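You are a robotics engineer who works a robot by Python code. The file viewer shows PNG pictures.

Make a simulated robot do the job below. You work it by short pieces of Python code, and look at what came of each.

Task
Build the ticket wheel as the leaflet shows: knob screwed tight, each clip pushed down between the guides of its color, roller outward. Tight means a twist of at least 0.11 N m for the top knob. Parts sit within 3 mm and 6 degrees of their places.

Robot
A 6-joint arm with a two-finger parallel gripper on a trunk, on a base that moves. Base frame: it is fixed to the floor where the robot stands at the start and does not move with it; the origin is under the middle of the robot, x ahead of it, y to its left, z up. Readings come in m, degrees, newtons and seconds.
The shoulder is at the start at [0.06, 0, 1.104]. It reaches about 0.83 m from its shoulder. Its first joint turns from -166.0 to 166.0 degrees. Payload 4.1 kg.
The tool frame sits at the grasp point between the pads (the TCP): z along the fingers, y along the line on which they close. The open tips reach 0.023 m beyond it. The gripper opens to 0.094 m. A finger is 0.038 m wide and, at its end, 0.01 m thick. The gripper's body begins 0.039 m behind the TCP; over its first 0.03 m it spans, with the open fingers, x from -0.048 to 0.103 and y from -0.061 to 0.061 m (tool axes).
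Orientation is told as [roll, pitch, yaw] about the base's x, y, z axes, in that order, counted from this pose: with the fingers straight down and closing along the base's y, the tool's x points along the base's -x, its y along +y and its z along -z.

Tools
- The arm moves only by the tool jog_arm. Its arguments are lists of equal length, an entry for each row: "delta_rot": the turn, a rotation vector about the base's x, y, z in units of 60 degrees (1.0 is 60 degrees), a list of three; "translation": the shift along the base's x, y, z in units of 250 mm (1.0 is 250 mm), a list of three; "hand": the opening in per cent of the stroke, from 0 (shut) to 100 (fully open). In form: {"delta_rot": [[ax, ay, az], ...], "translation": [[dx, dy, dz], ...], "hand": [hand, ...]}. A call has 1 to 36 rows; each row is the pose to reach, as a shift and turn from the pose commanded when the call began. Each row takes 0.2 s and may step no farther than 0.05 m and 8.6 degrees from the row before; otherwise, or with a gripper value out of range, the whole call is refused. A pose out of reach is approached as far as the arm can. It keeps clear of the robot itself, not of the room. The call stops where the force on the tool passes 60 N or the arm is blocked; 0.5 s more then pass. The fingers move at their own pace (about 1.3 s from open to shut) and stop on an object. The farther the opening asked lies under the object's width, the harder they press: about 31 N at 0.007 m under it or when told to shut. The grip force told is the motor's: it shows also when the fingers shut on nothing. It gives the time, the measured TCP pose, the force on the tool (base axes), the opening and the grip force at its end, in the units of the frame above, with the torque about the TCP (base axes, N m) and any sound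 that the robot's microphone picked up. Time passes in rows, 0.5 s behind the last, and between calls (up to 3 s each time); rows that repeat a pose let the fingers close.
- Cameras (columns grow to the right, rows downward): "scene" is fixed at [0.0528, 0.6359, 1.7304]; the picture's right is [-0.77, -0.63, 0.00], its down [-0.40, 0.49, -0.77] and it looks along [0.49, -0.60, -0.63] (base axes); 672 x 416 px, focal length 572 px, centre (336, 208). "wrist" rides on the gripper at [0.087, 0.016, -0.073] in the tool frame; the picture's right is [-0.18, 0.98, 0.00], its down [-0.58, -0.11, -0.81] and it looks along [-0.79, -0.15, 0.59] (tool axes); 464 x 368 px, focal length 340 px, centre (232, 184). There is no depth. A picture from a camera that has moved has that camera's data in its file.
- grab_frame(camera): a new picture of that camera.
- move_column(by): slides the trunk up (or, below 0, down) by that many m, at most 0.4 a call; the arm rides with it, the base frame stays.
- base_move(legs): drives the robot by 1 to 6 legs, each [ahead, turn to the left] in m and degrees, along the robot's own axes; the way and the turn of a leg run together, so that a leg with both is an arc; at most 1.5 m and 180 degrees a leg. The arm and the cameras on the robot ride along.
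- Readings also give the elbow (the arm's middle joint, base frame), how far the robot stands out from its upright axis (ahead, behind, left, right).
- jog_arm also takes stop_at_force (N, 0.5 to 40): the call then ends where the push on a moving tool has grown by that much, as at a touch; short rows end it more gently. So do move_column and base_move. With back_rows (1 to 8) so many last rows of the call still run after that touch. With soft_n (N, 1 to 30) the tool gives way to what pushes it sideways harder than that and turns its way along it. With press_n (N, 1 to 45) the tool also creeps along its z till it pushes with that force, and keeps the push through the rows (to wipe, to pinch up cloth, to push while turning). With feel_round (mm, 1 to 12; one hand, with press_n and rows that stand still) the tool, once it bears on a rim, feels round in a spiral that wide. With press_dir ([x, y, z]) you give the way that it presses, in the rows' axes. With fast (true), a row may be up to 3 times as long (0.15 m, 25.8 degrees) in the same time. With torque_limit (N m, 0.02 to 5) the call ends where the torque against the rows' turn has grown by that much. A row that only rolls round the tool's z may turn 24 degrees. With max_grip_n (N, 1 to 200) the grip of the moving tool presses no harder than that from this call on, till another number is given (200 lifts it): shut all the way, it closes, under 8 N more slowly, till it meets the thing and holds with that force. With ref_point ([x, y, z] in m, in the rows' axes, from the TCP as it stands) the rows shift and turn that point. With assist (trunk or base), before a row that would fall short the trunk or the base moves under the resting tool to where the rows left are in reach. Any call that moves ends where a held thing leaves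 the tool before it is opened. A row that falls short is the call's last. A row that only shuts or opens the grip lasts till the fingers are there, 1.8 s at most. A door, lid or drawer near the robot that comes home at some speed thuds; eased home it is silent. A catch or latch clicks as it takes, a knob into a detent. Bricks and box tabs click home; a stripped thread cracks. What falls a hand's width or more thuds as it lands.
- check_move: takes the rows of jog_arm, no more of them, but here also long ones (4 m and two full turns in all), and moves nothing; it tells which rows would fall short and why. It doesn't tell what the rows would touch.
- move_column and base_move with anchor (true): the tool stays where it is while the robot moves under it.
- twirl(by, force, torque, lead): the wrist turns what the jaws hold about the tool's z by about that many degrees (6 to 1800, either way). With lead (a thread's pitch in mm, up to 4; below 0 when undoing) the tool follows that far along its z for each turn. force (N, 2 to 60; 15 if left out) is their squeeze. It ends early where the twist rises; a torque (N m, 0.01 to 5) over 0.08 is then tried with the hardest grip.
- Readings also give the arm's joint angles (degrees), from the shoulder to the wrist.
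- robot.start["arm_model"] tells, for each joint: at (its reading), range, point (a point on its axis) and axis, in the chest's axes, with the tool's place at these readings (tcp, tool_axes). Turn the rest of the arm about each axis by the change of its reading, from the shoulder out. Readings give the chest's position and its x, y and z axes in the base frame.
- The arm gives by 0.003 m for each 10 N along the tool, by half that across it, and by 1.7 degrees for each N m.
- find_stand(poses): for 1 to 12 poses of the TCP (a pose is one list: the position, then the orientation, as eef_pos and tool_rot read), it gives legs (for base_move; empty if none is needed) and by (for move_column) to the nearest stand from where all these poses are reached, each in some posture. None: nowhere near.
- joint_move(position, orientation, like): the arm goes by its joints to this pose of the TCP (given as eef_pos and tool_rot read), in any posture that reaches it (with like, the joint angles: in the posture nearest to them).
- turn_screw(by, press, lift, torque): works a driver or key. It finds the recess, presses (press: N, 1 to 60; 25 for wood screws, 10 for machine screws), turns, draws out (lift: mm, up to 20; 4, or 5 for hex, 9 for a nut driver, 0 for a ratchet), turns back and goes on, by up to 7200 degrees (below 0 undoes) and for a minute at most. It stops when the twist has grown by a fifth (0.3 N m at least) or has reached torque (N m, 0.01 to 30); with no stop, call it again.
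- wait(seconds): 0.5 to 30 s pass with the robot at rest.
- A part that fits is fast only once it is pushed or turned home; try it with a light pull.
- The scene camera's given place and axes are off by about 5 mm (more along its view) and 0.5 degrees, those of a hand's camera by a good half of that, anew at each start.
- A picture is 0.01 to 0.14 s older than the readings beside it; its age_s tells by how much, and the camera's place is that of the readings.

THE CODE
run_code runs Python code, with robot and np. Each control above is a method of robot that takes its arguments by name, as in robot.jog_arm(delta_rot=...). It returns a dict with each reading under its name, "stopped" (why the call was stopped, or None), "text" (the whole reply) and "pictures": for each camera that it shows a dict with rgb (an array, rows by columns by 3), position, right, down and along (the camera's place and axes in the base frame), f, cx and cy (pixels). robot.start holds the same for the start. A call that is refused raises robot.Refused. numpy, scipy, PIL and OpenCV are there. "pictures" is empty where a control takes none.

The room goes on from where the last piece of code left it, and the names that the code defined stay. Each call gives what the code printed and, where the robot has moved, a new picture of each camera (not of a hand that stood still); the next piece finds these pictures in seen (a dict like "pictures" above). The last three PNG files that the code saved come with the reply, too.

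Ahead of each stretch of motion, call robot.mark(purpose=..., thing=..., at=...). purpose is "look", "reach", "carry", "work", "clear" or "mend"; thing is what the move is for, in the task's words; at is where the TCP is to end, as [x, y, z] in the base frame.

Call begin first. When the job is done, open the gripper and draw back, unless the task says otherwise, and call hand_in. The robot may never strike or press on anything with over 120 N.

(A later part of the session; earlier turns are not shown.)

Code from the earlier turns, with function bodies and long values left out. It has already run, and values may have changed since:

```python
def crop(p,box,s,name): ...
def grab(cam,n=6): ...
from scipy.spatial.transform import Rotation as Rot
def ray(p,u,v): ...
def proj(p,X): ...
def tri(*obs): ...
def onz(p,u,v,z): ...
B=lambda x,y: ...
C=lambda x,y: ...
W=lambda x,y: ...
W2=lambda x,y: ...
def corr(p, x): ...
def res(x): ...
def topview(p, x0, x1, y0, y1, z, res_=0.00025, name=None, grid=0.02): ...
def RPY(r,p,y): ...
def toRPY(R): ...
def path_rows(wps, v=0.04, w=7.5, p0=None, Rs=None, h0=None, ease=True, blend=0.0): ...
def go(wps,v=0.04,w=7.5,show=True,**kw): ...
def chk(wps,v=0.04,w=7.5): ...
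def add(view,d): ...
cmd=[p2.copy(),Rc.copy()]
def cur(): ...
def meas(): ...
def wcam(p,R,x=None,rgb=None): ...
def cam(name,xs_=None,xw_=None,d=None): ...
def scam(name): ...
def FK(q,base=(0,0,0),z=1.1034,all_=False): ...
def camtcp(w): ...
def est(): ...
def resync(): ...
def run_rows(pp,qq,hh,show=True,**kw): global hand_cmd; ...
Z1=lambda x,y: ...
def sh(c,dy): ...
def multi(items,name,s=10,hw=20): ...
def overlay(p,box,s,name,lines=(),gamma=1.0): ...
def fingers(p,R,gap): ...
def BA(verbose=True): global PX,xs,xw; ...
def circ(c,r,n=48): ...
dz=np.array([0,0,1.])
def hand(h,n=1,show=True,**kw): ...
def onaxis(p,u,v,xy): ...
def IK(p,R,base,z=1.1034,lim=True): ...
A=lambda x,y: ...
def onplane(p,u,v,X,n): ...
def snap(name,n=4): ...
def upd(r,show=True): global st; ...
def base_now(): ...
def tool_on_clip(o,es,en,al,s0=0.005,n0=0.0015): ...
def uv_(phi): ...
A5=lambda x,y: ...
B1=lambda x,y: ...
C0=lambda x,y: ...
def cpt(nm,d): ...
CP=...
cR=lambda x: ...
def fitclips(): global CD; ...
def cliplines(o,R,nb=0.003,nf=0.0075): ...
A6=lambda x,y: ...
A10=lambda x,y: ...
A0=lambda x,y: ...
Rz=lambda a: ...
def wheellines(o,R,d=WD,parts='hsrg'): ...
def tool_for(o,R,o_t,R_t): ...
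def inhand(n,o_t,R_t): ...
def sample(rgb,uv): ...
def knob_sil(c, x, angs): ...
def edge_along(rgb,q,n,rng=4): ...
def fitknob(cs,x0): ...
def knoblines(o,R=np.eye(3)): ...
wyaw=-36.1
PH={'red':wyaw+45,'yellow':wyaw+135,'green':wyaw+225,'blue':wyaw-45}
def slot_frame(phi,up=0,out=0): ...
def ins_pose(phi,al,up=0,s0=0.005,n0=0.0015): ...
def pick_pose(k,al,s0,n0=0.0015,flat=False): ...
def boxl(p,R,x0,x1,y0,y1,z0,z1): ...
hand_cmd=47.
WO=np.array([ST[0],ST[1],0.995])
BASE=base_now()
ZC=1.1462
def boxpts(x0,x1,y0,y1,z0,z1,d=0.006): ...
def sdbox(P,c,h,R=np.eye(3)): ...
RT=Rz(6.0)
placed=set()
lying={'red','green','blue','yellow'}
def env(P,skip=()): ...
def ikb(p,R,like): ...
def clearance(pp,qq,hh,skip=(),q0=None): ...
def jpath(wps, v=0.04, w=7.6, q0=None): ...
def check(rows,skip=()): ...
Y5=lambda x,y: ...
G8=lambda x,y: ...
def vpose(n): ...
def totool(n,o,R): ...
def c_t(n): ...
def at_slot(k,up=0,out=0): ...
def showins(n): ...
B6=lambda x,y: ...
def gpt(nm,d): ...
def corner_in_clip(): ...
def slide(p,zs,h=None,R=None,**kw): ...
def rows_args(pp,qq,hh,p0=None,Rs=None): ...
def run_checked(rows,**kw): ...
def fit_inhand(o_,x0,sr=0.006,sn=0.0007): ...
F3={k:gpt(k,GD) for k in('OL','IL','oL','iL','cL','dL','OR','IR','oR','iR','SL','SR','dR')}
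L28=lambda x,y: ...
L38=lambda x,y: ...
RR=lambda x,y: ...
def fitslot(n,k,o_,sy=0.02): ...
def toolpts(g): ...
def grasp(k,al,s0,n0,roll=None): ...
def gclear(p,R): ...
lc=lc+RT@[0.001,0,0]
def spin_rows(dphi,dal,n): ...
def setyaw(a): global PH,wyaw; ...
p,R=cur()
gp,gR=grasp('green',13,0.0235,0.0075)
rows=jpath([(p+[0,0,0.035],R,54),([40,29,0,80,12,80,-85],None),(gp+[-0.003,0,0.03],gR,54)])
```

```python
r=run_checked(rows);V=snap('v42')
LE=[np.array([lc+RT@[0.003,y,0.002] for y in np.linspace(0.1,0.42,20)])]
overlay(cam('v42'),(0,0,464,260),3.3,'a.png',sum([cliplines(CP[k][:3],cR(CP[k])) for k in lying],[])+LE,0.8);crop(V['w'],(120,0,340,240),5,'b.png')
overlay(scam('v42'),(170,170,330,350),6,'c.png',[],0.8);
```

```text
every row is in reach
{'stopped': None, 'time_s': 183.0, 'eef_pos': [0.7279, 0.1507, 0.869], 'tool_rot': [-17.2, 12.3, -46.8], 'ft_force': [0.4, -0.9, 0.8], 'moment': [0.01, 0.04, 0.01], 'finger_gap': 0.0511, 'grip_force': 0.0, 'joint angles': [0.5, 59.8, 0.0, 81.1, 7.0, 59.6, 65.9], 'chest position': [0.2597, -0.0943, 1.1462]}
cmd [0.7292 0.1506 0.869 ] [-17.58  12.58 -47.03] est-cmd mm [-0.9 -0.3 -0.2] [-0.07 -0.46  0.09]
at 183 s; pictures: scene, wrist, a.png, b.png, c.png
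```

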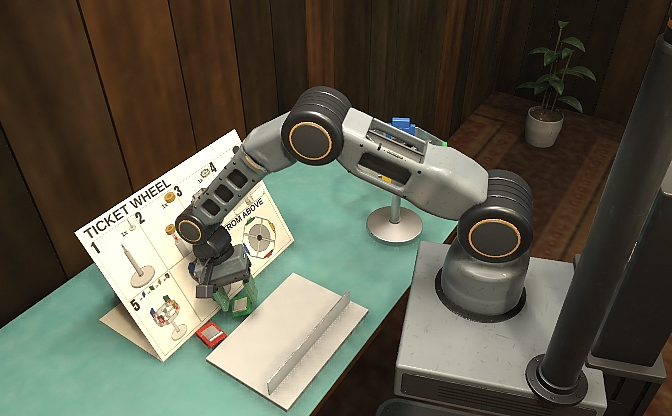

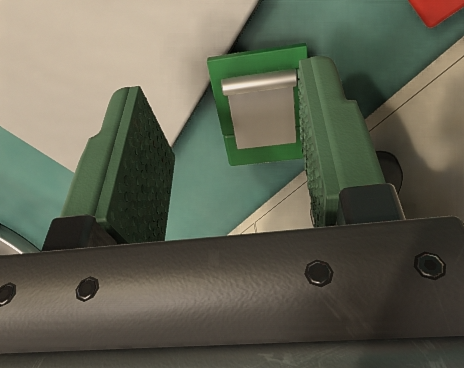

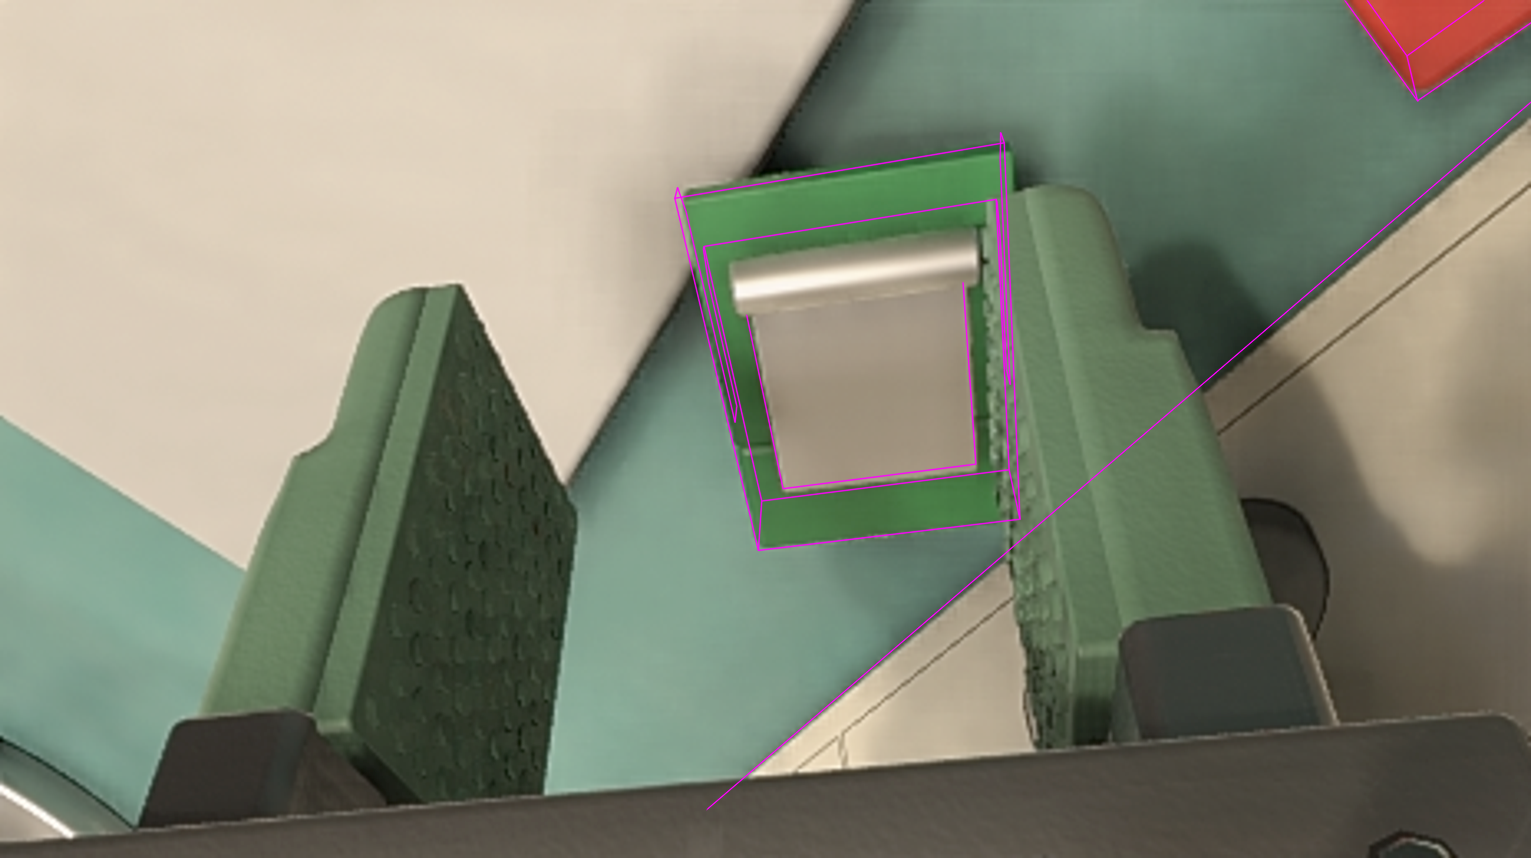

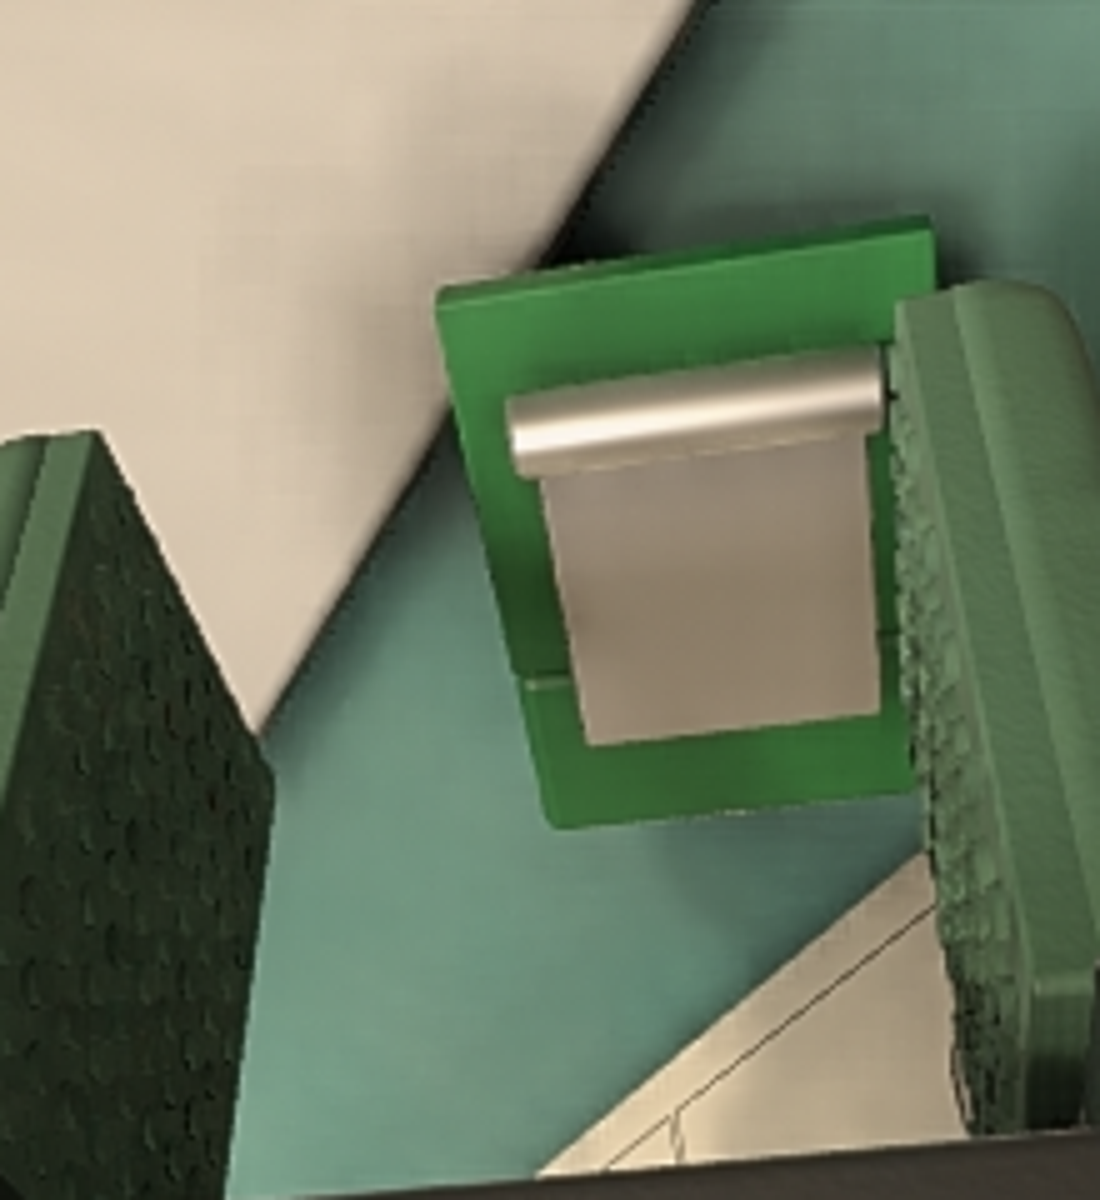

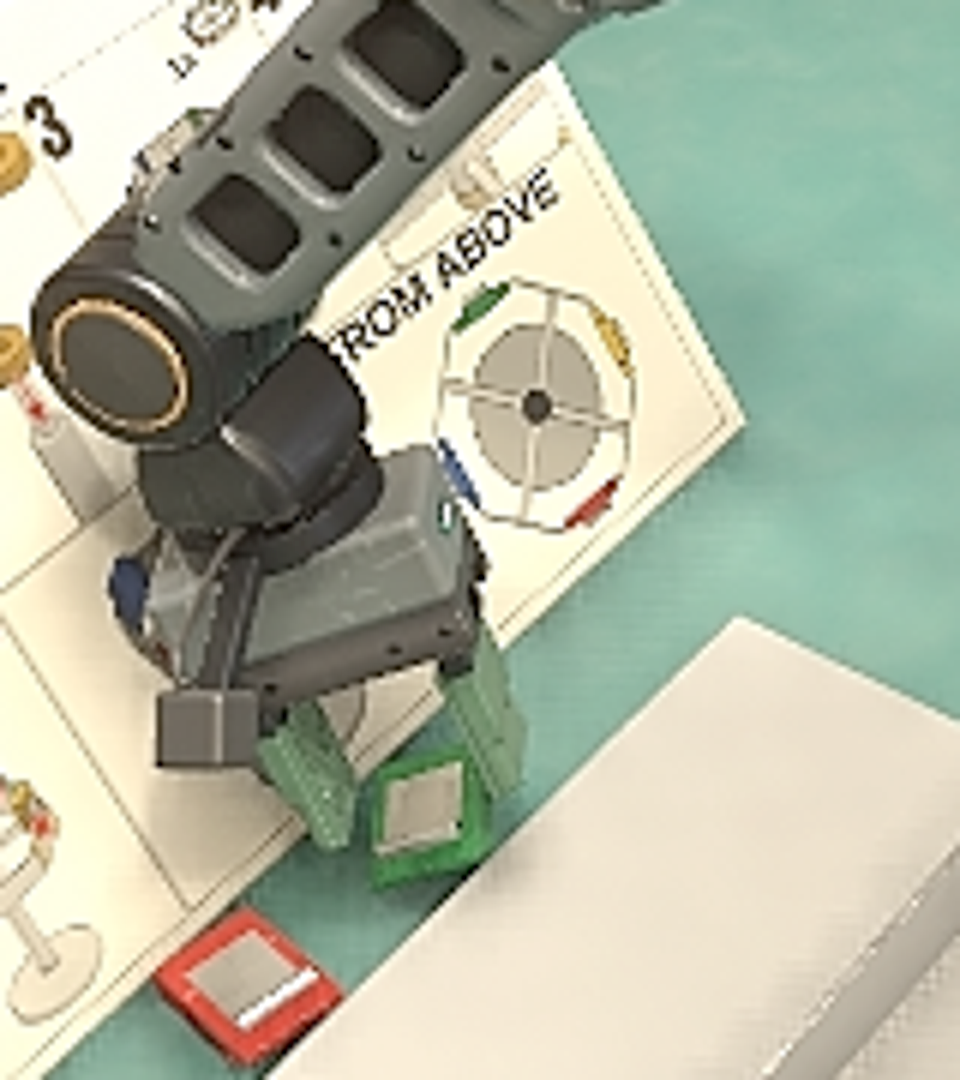

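```python
o42={'F+':Y5(433,307),'F-':Y5(935,229),'P+':Y5(586,746),'P-':Y5(881,711),'H+':Y5(515,676),'T+':Y5(551,832)}
h=fit_inhand(o42,totool('v42',CP['green'][:3],cR(CP['green'])),sr=0.015,sn=0.001)
cmd[0],cmd[1]=vpose('v42');o,Rc=inhand('v42',*h);print(o,np.degrees(Rot.from_matrix(Rc).as_euler('xyz')))
gp,gR=tool_on_clip(o,Rc[:,0],Rc[:,2],13,0.0235,0.0077);print(gclear(gp,gR))
r=go([(gp+0.013*Rc[:,2],gR,53),(gp+0.006*Rc[:,2],gR,53),(gp,gR,53)],v=0.008,stop_at_force=3)
V=snap('v43');h=totool('v43',o,Rc)
overlay(c_t('v43'),(120,40,340,240),6,'a.png',cliplines(*h),0.7);overlay(c_t('v43'),(120,40,340,240),6,'b.png',[],0.7);
```

```text
inhand [-0.4  0.2  0.1] [ 0.4 -0.7 -1. ] 3.669535648919308 [0.0002 0.0002 0.0003 0.0075 0.0063 0.0024]
[0.7523 0.1177 0.8063] [ 17.5483  -0.5571 135.7237]
(np.float64(0.002298481503813109), np.float64(0.003317013604104968), np.float64(0.014324784971794565))
{'stopped': None, 'time_s': 184.7, 'eef_pos': [0.733, 0.1513, 0.8392], 'tool_rot': [-18.2, 13.1, -48.4], 'ft_force': [-0.3, -0.5, -0.4], 'moment': [-0.01, 0.02, 0.0], 'finger_gap': 0.0511, 'grip_force': 0.0, 'joint angles': [0.9, 65.2, 0.0, 76.4, 7.7, 59.8, 66.2], 'chest position': [0.2598, -0.0944, 1.1462]}
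cmd [0.7334 0.1507 0.8395] [-18.02  12.94 -48.27] est-cmd mm [ 0.2  0.5 -0. ] [-0.15  0.11 -0.06]
at 185 s; pictures: scene, wrist, a.png, b.png
```

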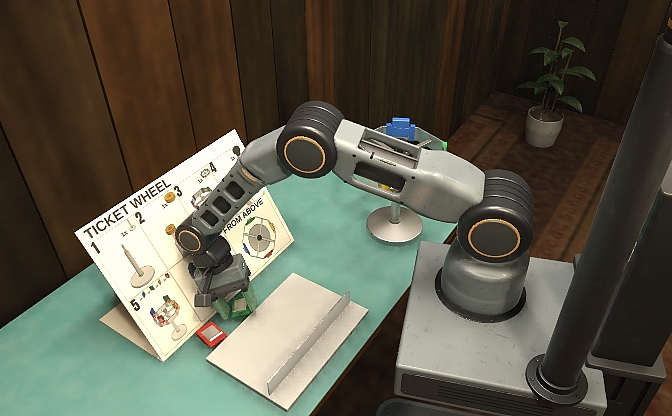

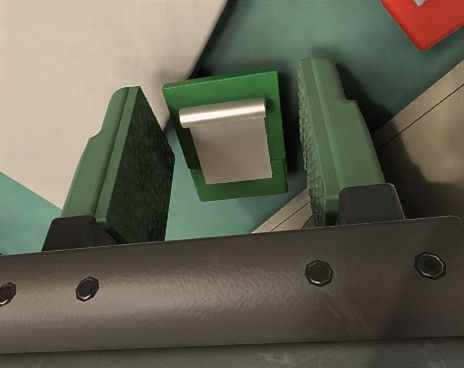

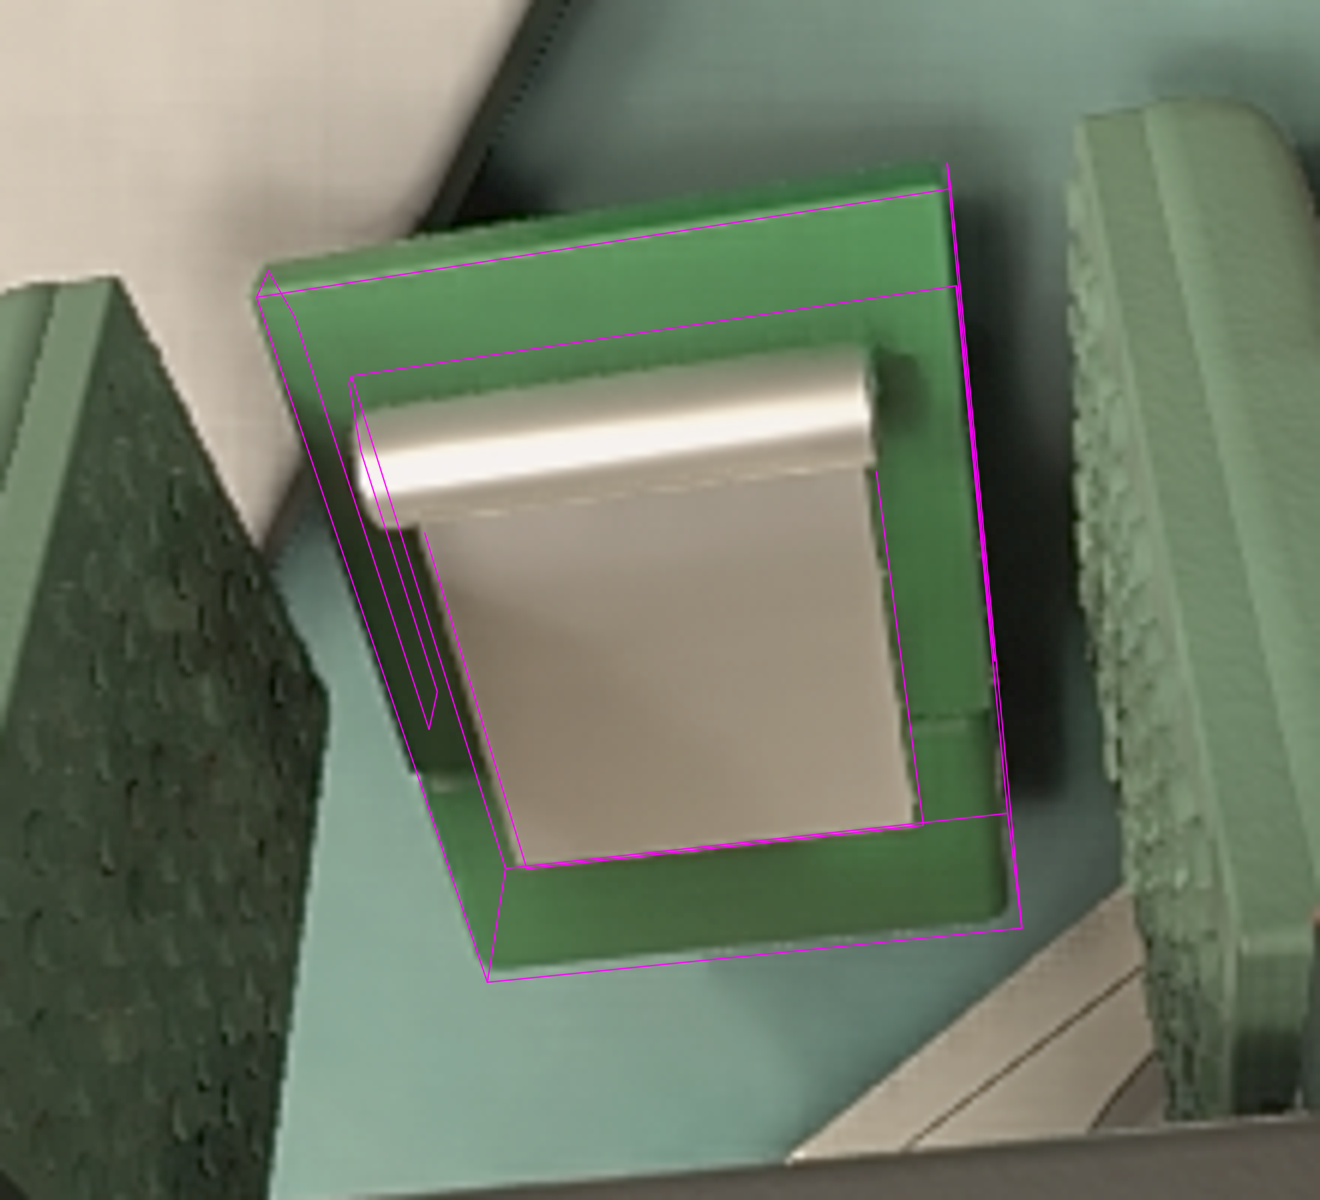

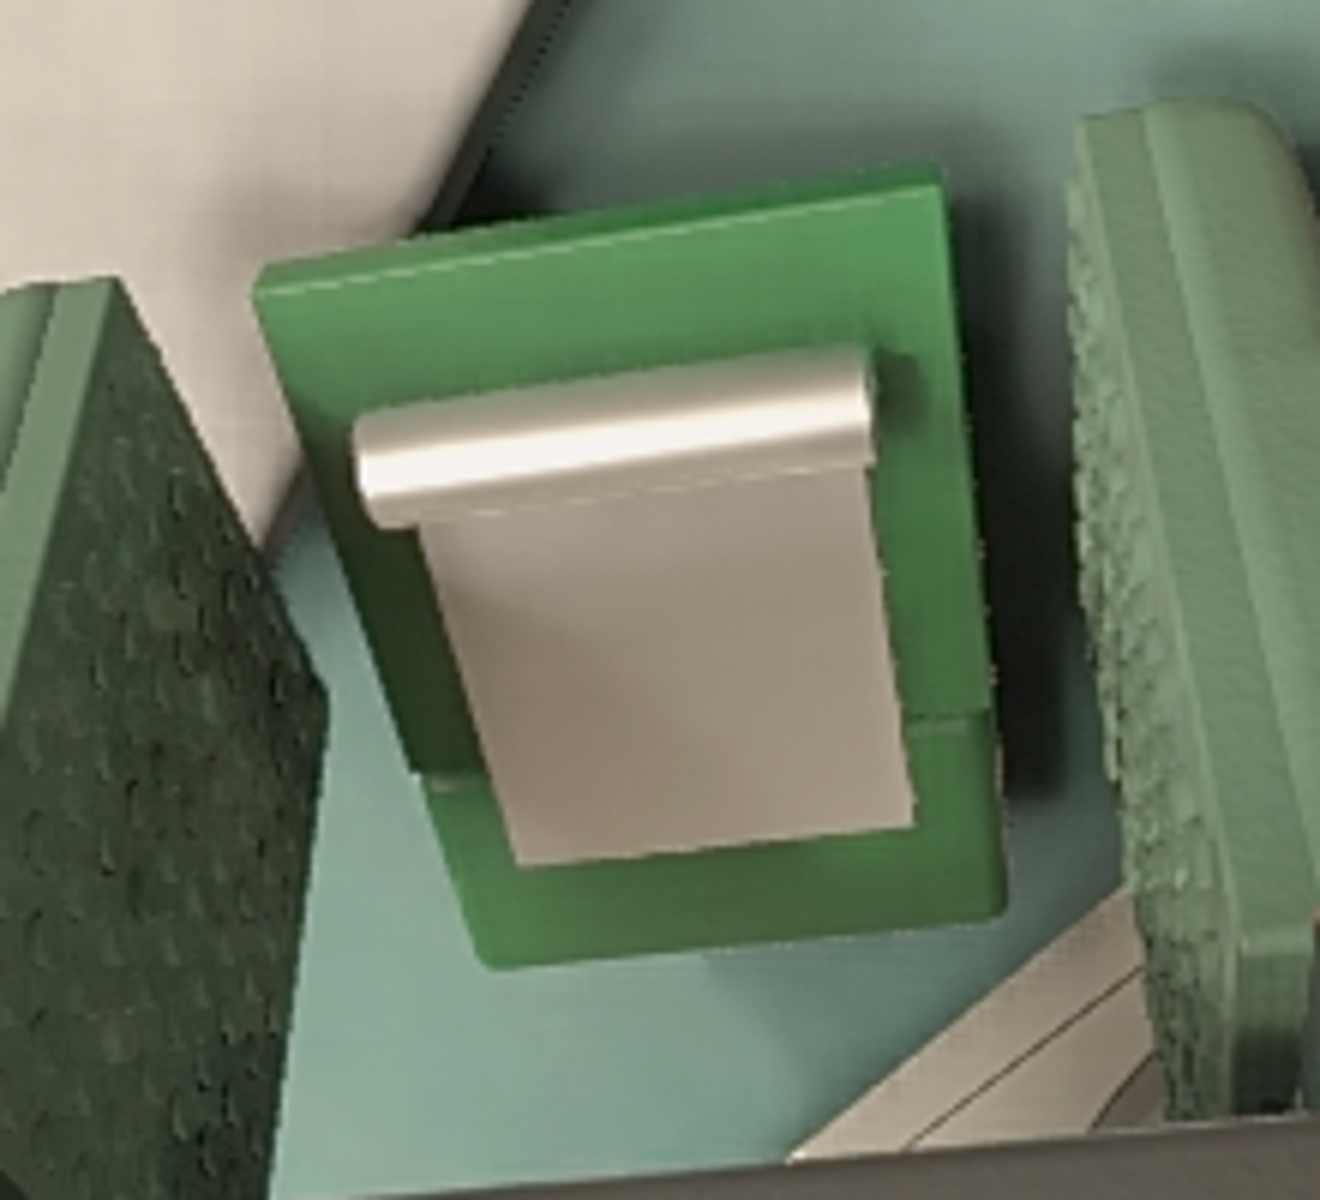

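```python
Y6=lambda x,y:(120+x/6,40+y/6)
held=fit_inhand({'F+':Y6(251,299),'F-':Y6(945,185),'P+':Y6(516,867),'P-':Y6(915,823),'H+':Y6(411,773),'H-':Y6(993,709)},h,sr=0.01);corner_in_clip()
r=hand(30);V=snap('v44');lying.discard('green')
assert 0.036<r['finger_gap']<0.042
robot.mark(purpose='carry',thing='green clip',at=at_slot('green',0.02)[0].round(3).tolist())
p,R=cur();r=go([(p+[-0.006,0,0.035],R,None)],v=0.015);V=snap('v45')
overlay(c_t('v45'),(120,40,340,240),6,'a.png',cliplines(*held),0.7);overlay(c_t('v45'),(120,40,340,240),6,'b.png',[],0.7);
```

```text
inhand [ 0.2  0.7 -0.2] [ 0.3 -0.2 -0.3] 7.261637464044365 [0.0002 0.0001 0.0002 0.0053 0.0049 0.0023]
corner s,n [ 0.0235 -0.0008  0.008 ] alpha 12.835102064562035 short by 0.020593162767235496
{'stopped': None, 'time_s': 185.7, 'eef_pos': [0.733, 0.1513, 0.8391], 'tool_rot': [-18.2, 13.0, -48.4], 'ft_force': [-1.1, -0.2, 0.0], 'mean force': [-0.09, -0.16, 0.09], 'moment': [-0.02, -0.02, 0.02], 'finger_gap': 0.0389, 'grip_force': 31.4, 'joint angles': [0.9, 65.3, 0.0, 76.4, 7.6, 59.8, 66.2], 'chest position': [0.2598, -0.0943, 1.1462]}
cmd [0.7334 0.1507 0.8395] [-18.02  12.94 -48.27] est-cmd mm [ 0.3  0.5 -0.2] [-0.18  0.08 -0.06]
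{'stopped': None, 'time_s': 186.8, 'eef_pos': [0.7271, 0.1508, 0.8727], 'tool_rot': [-18.2, 12.9, -48.4], 'ft_force': [0.4, 0.7, -0.5], 'moment': [0.0, -0.01, -0.03], 'finger_gap': 0.0389, 'grip_force': 30.8, 'joint angles': [0.6, 59.5, 0.0, 80.8, 7.7, 61.1, 66.7], 'chest position': [0.26, -0.0942, 1.1462]}
cmd [0.7274 0.1507 0.8745] [-18.02  12.94 -48.27] est-cmd mm [-0.6  0.  -0.7] [-0.23 -0.02 -0.06]
at 187 s; pictures: scene, wrist, a.png, b.png
```

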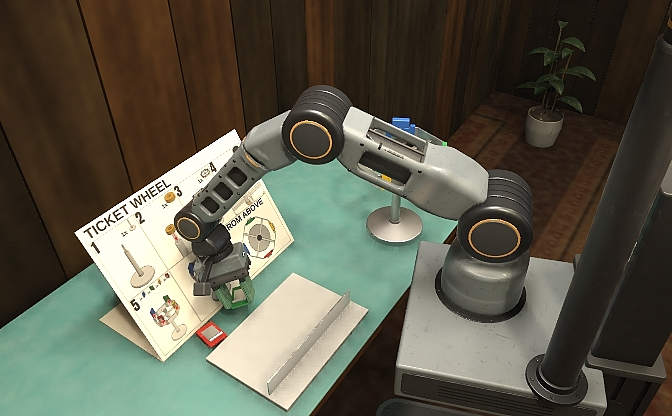

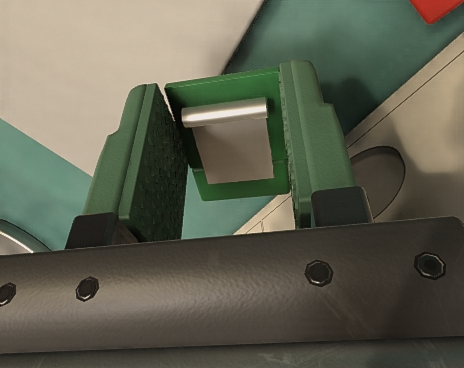

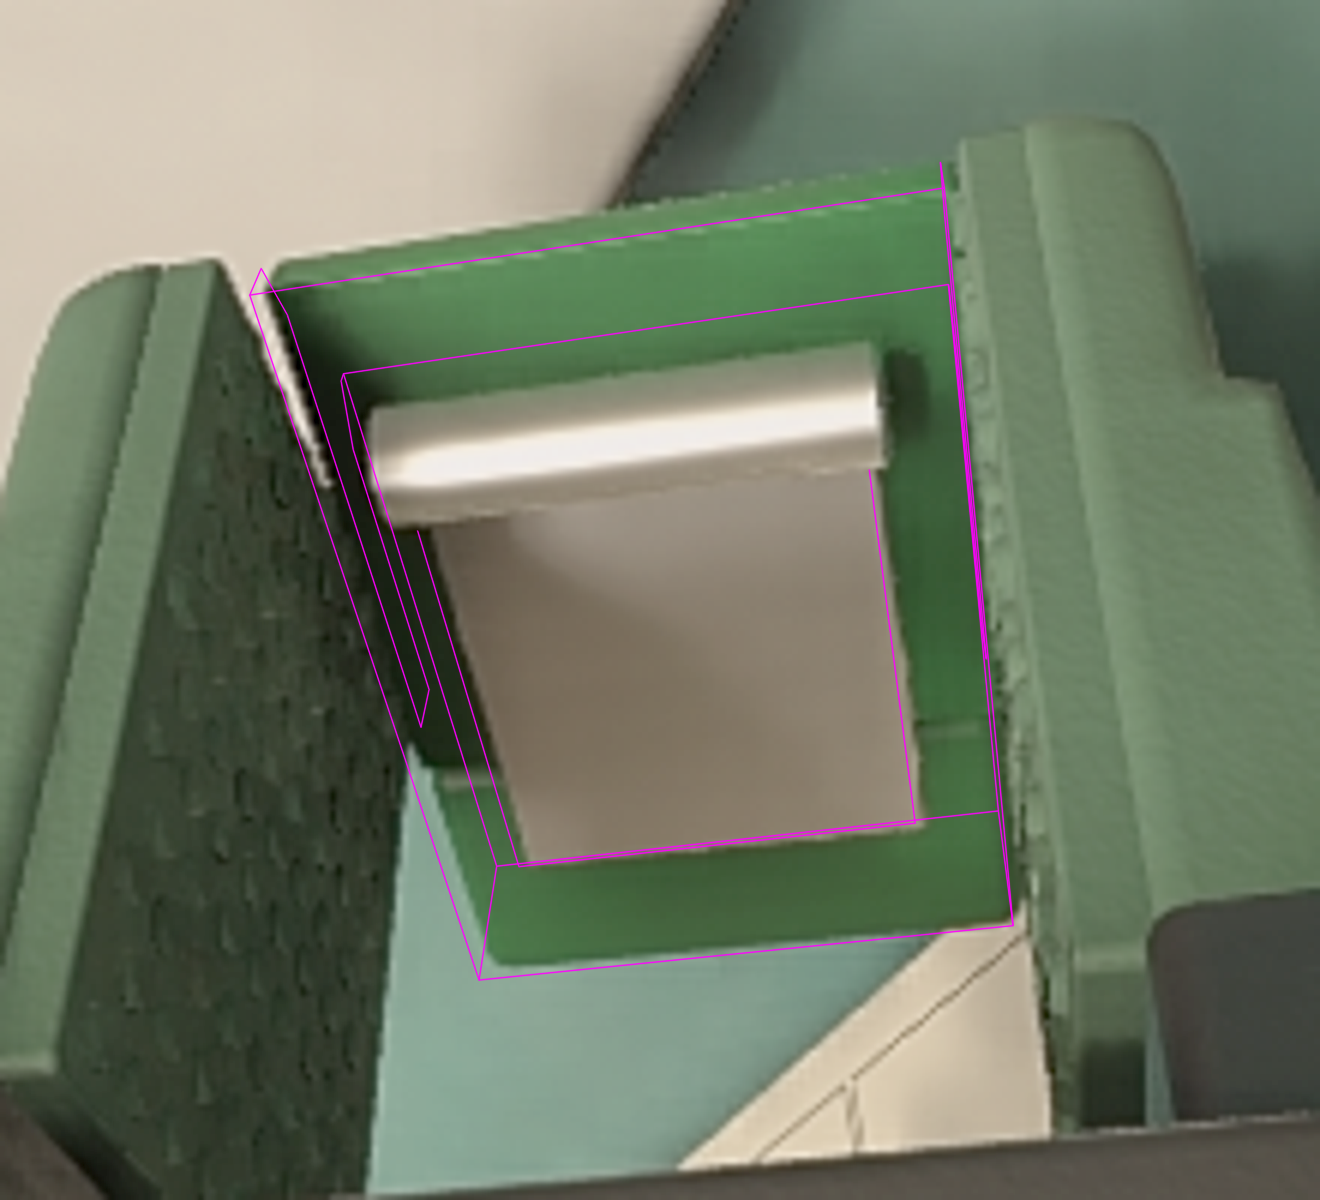

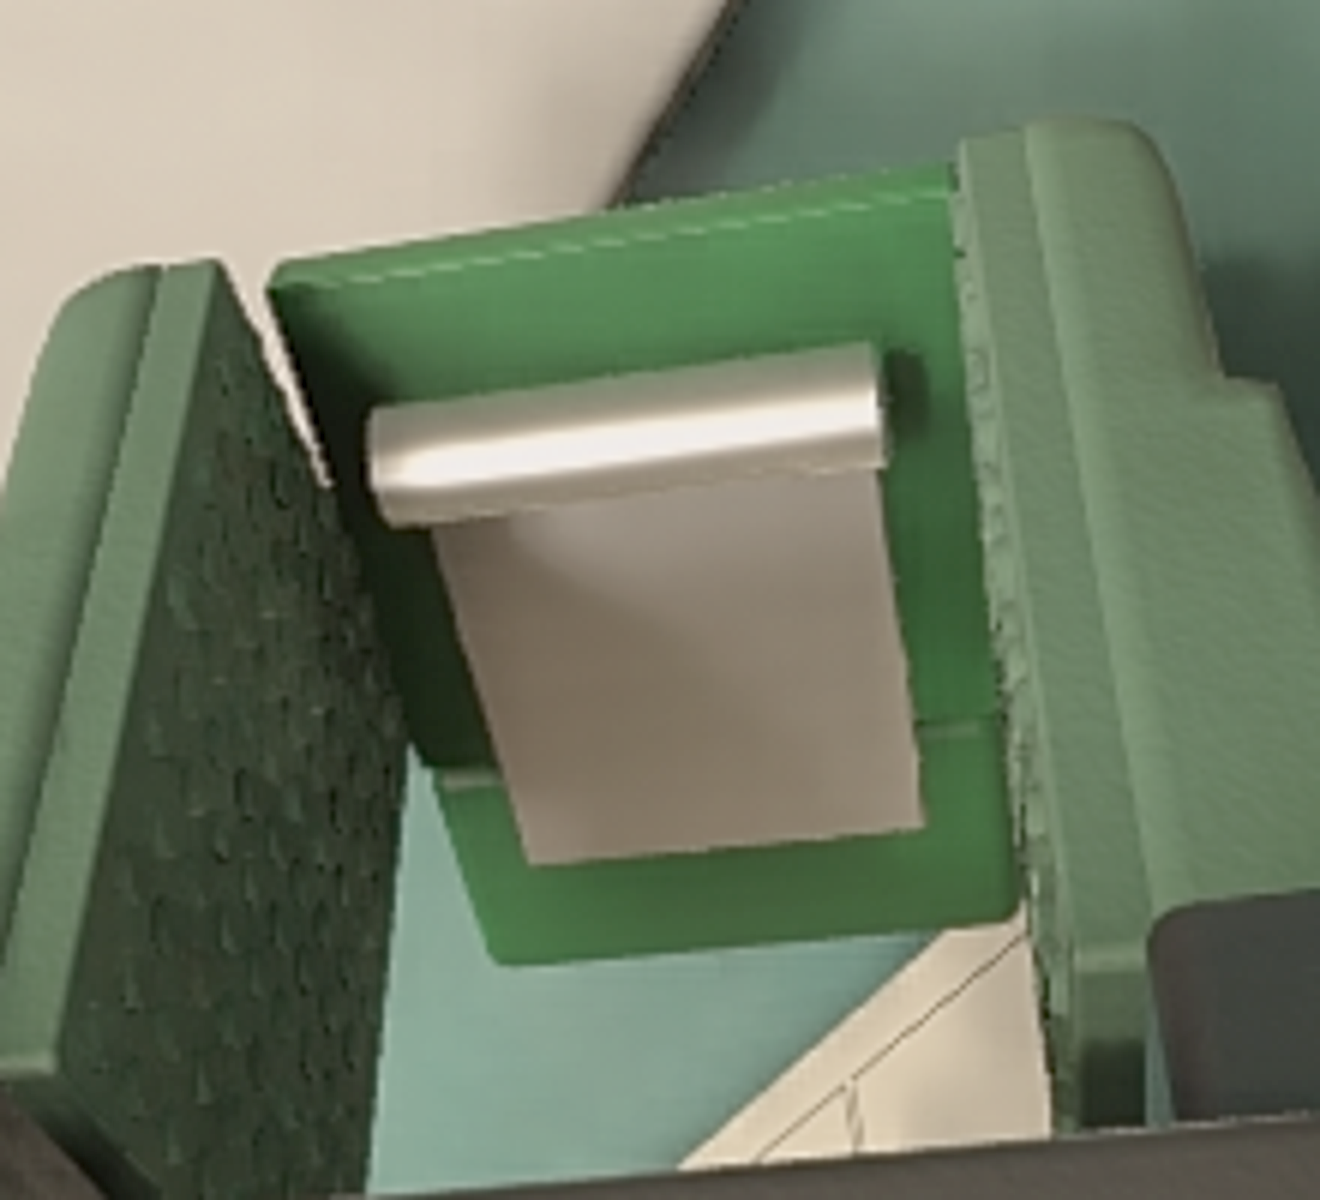

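```python
held=fit_inhand({'F+':Y6(264,293),'F-':Y6(956,189),'P+':Y6(526,866),'P-':Y6(925,826),'H+':Y6(424,769)},held,sr=0.008,sn=0.0005);short=corner_in_clip();print(held)
cmd[0]=(cmd[0]+vpose('v45')[0])/2
p,R=cur();qe=[q for q in IK(*at_slot('green',0.06),BASE,ZC) if q[5]>0][0];print(qe)
rows=jpath([([5,37,0,95,10,64,45],None),([48,14,0,110,35,72,-55],None),(*at_slot('green',0.06),None)])
pe,Re=at_slot('green',0.046)
rows=(np.vstack([rows[0],pe+0.005*dz,pe]),np.concatenate([rows[1],[Re,Re]]),np.r_[rows[2],hand_cmd,hand_cmd]);clearance(*rows);clearance(*[a[:-5] for a in rows]);print(rows[0][::3])
```

```text
inhand [-0.3 -0.8 -0.2] [-0.7  0.2 -0.1] 6.687153454522282 [0.0002 0.0001 0.0002 0.0054 0.0047 0.0022]
corner s,n [ 0.0238 -0.0001  0.0083] alpha 13.053467993358371 short by 0.019440913515978805
(array([-0.044 , -0.0002,  0.0257]), array([[ 0.9742,  0.003 ,  0.2259],
       [ 0.005 , -1.    , -0.0081],
       [ 0.2258,  0.009 , -0.9741]]))
[ 105.4642   31.8418    0.      120.1686   64.6253   88.3867 -154.4909]
25 rows; clear mm {'table': (54, 0), 'tray': (47, 0), 'leaf': (36, 0), 'wheel': (2, 24), 'cyellow': (59, 17), 'lred': (56, 0)}
 q min [   1.   14.    0.   81.    8.   61. -156.] max [105.  60.   0. 120.  65.  88.  67.] step [ 6.  6.  0.  4.  3.  2. 12.] end [ 105.   34.    0.  120.   65.   88. -156.]
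20 rows; clear mm {'table': (54, 0), 'tray': (47, 0), 'leaf': (36, 0), 'wheel': (19, 18), 'cyellow': (59, 17), 'lred': (56, 0)}
 q min [   1.   14.    0.   81.    8.   61. -134.] max [ 92.  60.   0. 119.  58.  84.  67.] step [ 6.  6.  0.  4.  3.  2. 12.] end [  92.   24.    0.  119.   58.   84. -134.]
[[ 0.7271  0.1499  0.8942]
 [ 0.7186  0.1174  1.0062]
 [ 0.7193  0.0469  1.0749]
 [ 0.7177 -0.038   1.1198]
 [ 0.6982 -0.1276  1.1369]
 [ 0.6577 -0.2143  1.1279]
 [ 0.6043 -0.2886  1.108 ]
 [ 0.541  -0.3465  1.0779]
 [ 0.5297 -0.3544  1.0579]]
at 187 s; pictures: none, as the robot has not moved
```

```python
rows=jpath([([5,37,0,95,10,64,45],None),([48,11,0,110,35,73,-55],None),(*at_slot('green',0.078),None)])
rows=(np.vstack([rows[0],pe+0.016*dz,pe+0.005*dz,pe]),np.concatenate([rows[1],[Re]*3]),np.r_[rows[2],[hand_cmd]*3]);clearance(*[a[:-3] for a in rows])
r=run_checked(rows);V=snap('v46');showins('v46');overlay(cam('v46'),(0,0,464,200),3.4,'b.png',[],0.8);
```

```text
23 rows; clear mm {'table': (54, 0), 'tray': (47, 0), 'leaf': (36, 0), 'wheel': (31, 22), 'lred': (56, 0)}
 q min [   1.   11.    0.   81.    8.   61. -152.] max [105.  60.   0. 120.  65.  89.  67.] step [ 6.  6.  0.  4.  4.  2. 13.] end [ 105.   29.    0.  120.   65.   89. -152.]
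every row is in reach
{'stopped': None, 'time_s': 192.4, 'eef_pos': [0.5292, -0.3542, 1.0575], 'tool_rot': [-0.7, -76.6, 33.3], 'ft_force': [-0.1, -0.3, 0.1], 'moment': [0.01, 0.01, -0.02], 'finger_gap': 0.0389, 'grip_force': 31.2, 'joint angles': [105.5, 34.0, 0.0, 120.0, 64.5, 87.4, -156.1], 'chest position': [0.2598, -0.0944, 1.1462]}
cmd [ 0.5297 -0.3544  1.0579] [ -1.26 -76.95  33.86] est-cmd mm [0.4 0.4 0.2] [0.01 0.19 0.03]
at 192 s; pictures: scene, wrist, a.png, c.png, b.png
```

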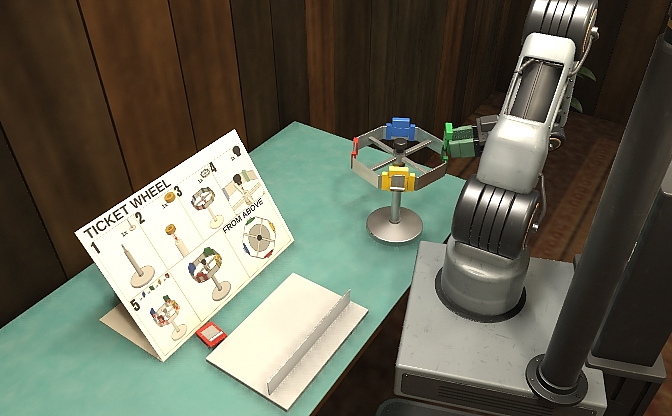

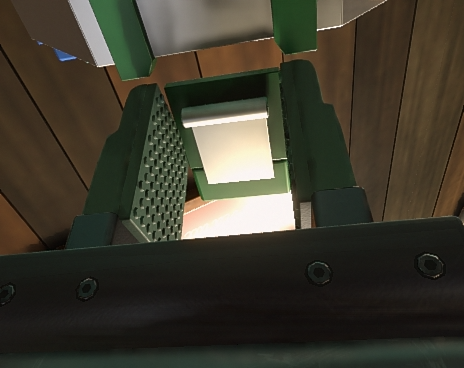

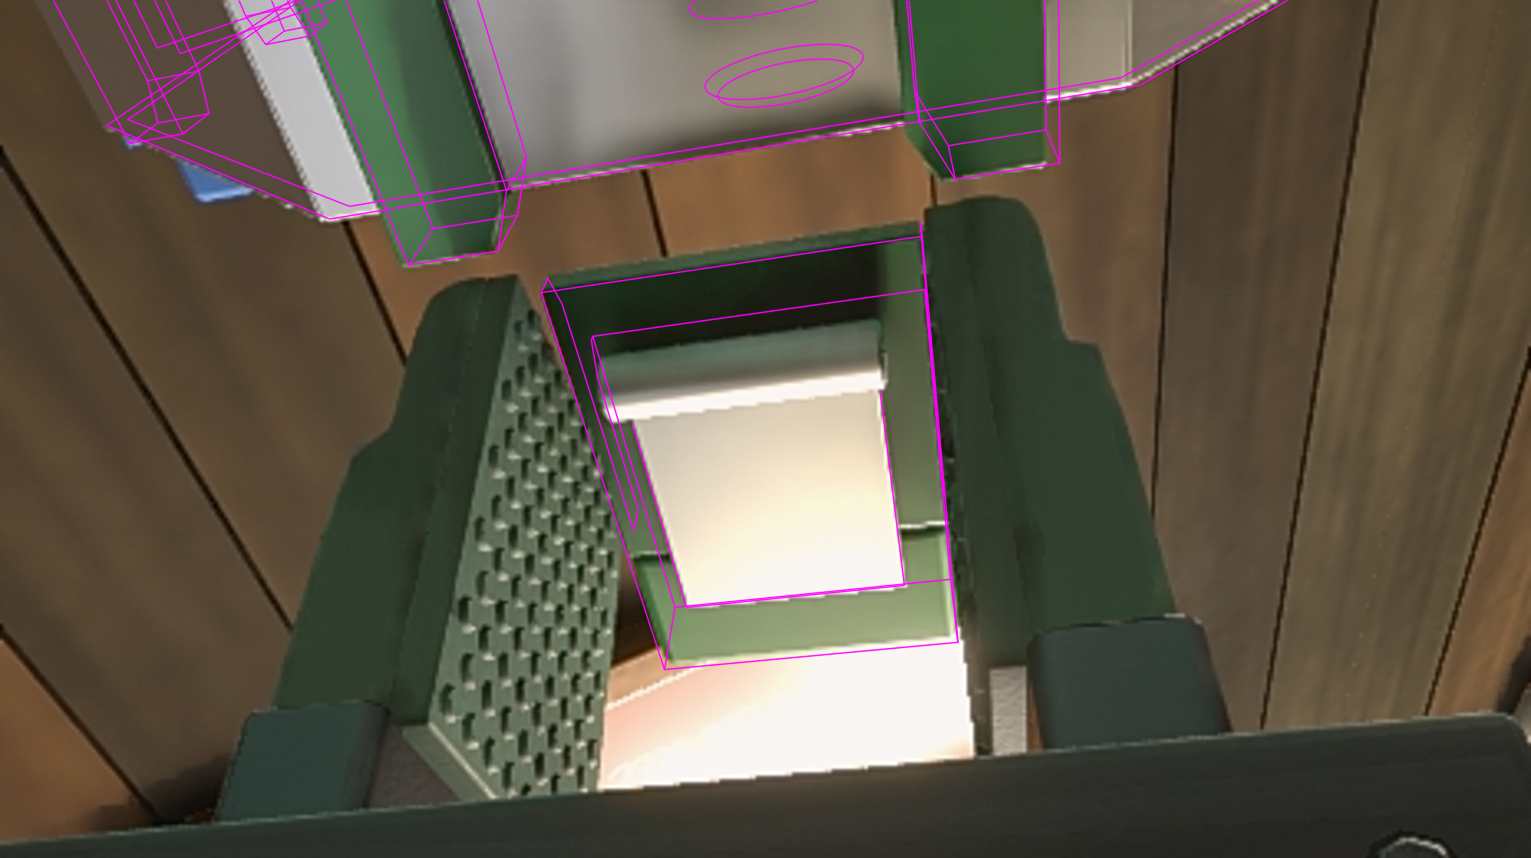

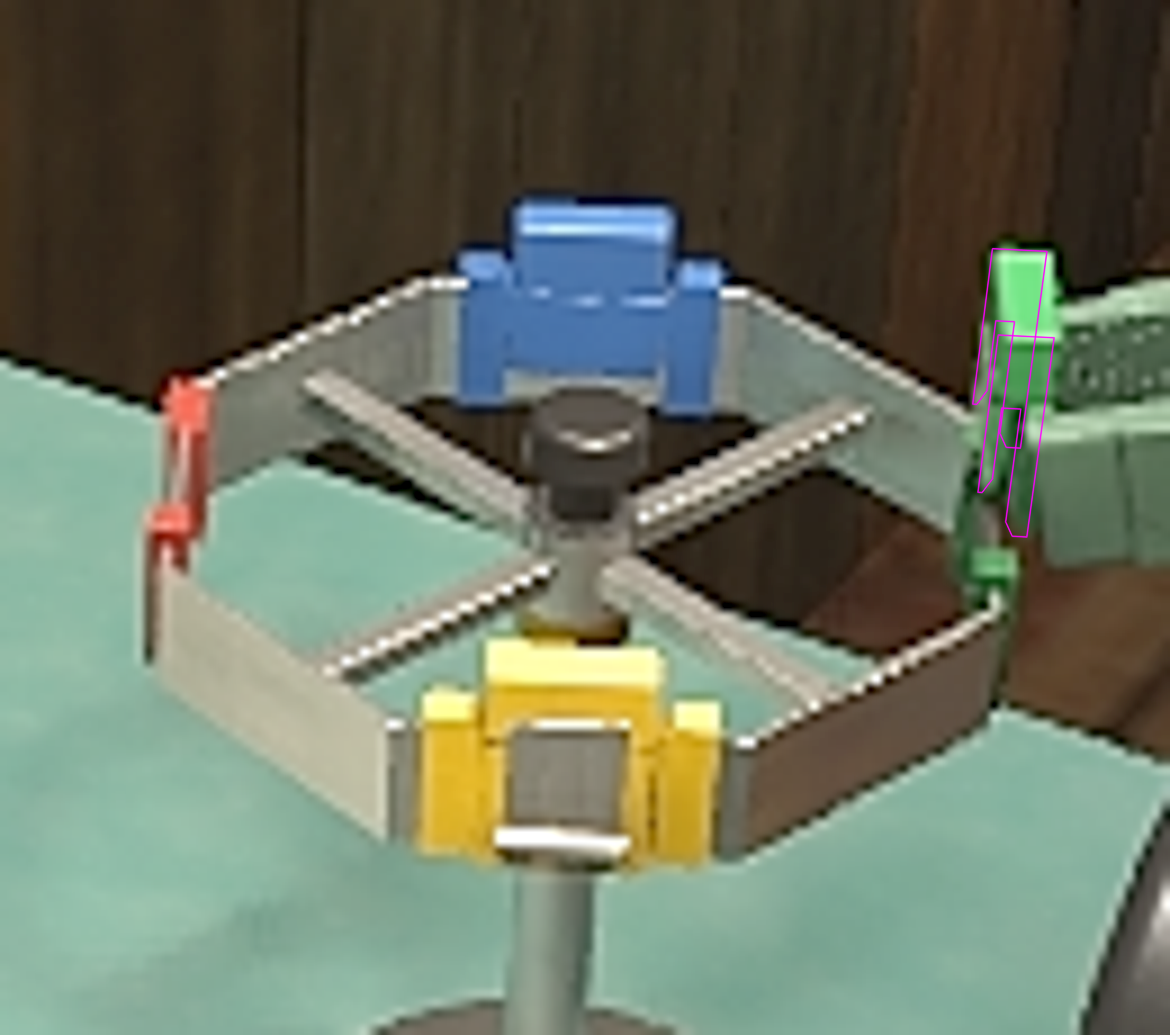

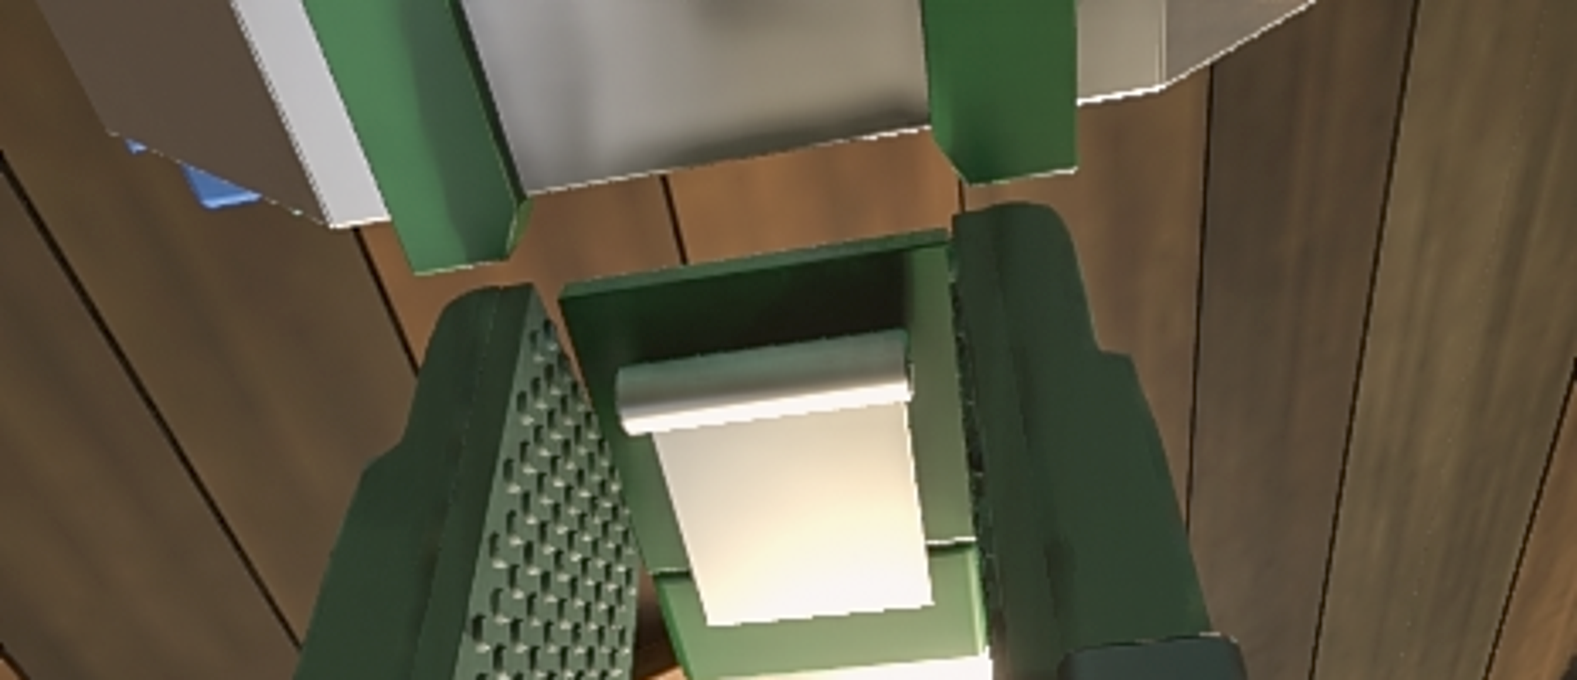

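```python
Q4=lambda x,y:(x/3.4,y/3.4)
F3['cR']=F3['cL']*[1,-1,1]
e,er,x=fitslot('v46','green',dict(OL=Q4(415,276),IL=Q4(509,261),cL=Q4(330,230),dL=Q4(108,131),OR=Q4(1076,170),IR=Q4(972,186),SR=Q4(932,138),cR=Q4(1164,91)))
```

```text
wheel offset r,t,z mm [-0.01  0.82 -0.17] rot [ 0.23 -0.15  0.22] 16.6 [0.0003 0.0002 0.0004 0.0019 0.0035 0.0023]
slot mouth rel. rim top r,t,z mm [-0.25 -1.19 21.01] rot err [-0.3   0.05 -0.2 ]
at 192 s; pictures: none, as the robot has not moved
```

```python
p,R=cur();p=p-Rz(PH['green'])@[e[0]-0.0001,e[1],0];D=e[2]+0.0065
robot.mark(purpose='work',thing='green clip',at=(p-D*dz).round(3).tolist())
r=slide(p,-np.r_[0.002,0.006,0.01,0.014,0.018,0.021,0.0235,0.0255,D],stop_at_force=3.5)
V=snap('v47');showins('v47');overlay(cam('v47'),(0,0,464,200),3.4,'b.png',[],0.8);
```

```text
{'stopped': None, 'time_s': 194.5, 'eef_pos': [0.5313, -0.3558, 1.0313], 'tool_rot': [-0.7, -76.6, 33.5], 'ft_force': [-0.5, 1.0, 0.1], 'moment': [0.02, 0.0, 0.01], 'finger_gap': 0.0389, 'grip_force': 31.4, 'joint angles': [105.4, 38.6, 0.0, 118.6, 64.7, 86.0, -159.1], 'chest position': [0.2597, -0.0945, 1.1462]}
cmd [ 0.5301 -0.3556  1.0304] [ -1.26 -76.95  33.86] est-cmd mm [1.3 0.6 1. ] [0.03 0.24 0.17]
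at 195 s; pictures: scene, wrist, a.png, c.png, b.png
```

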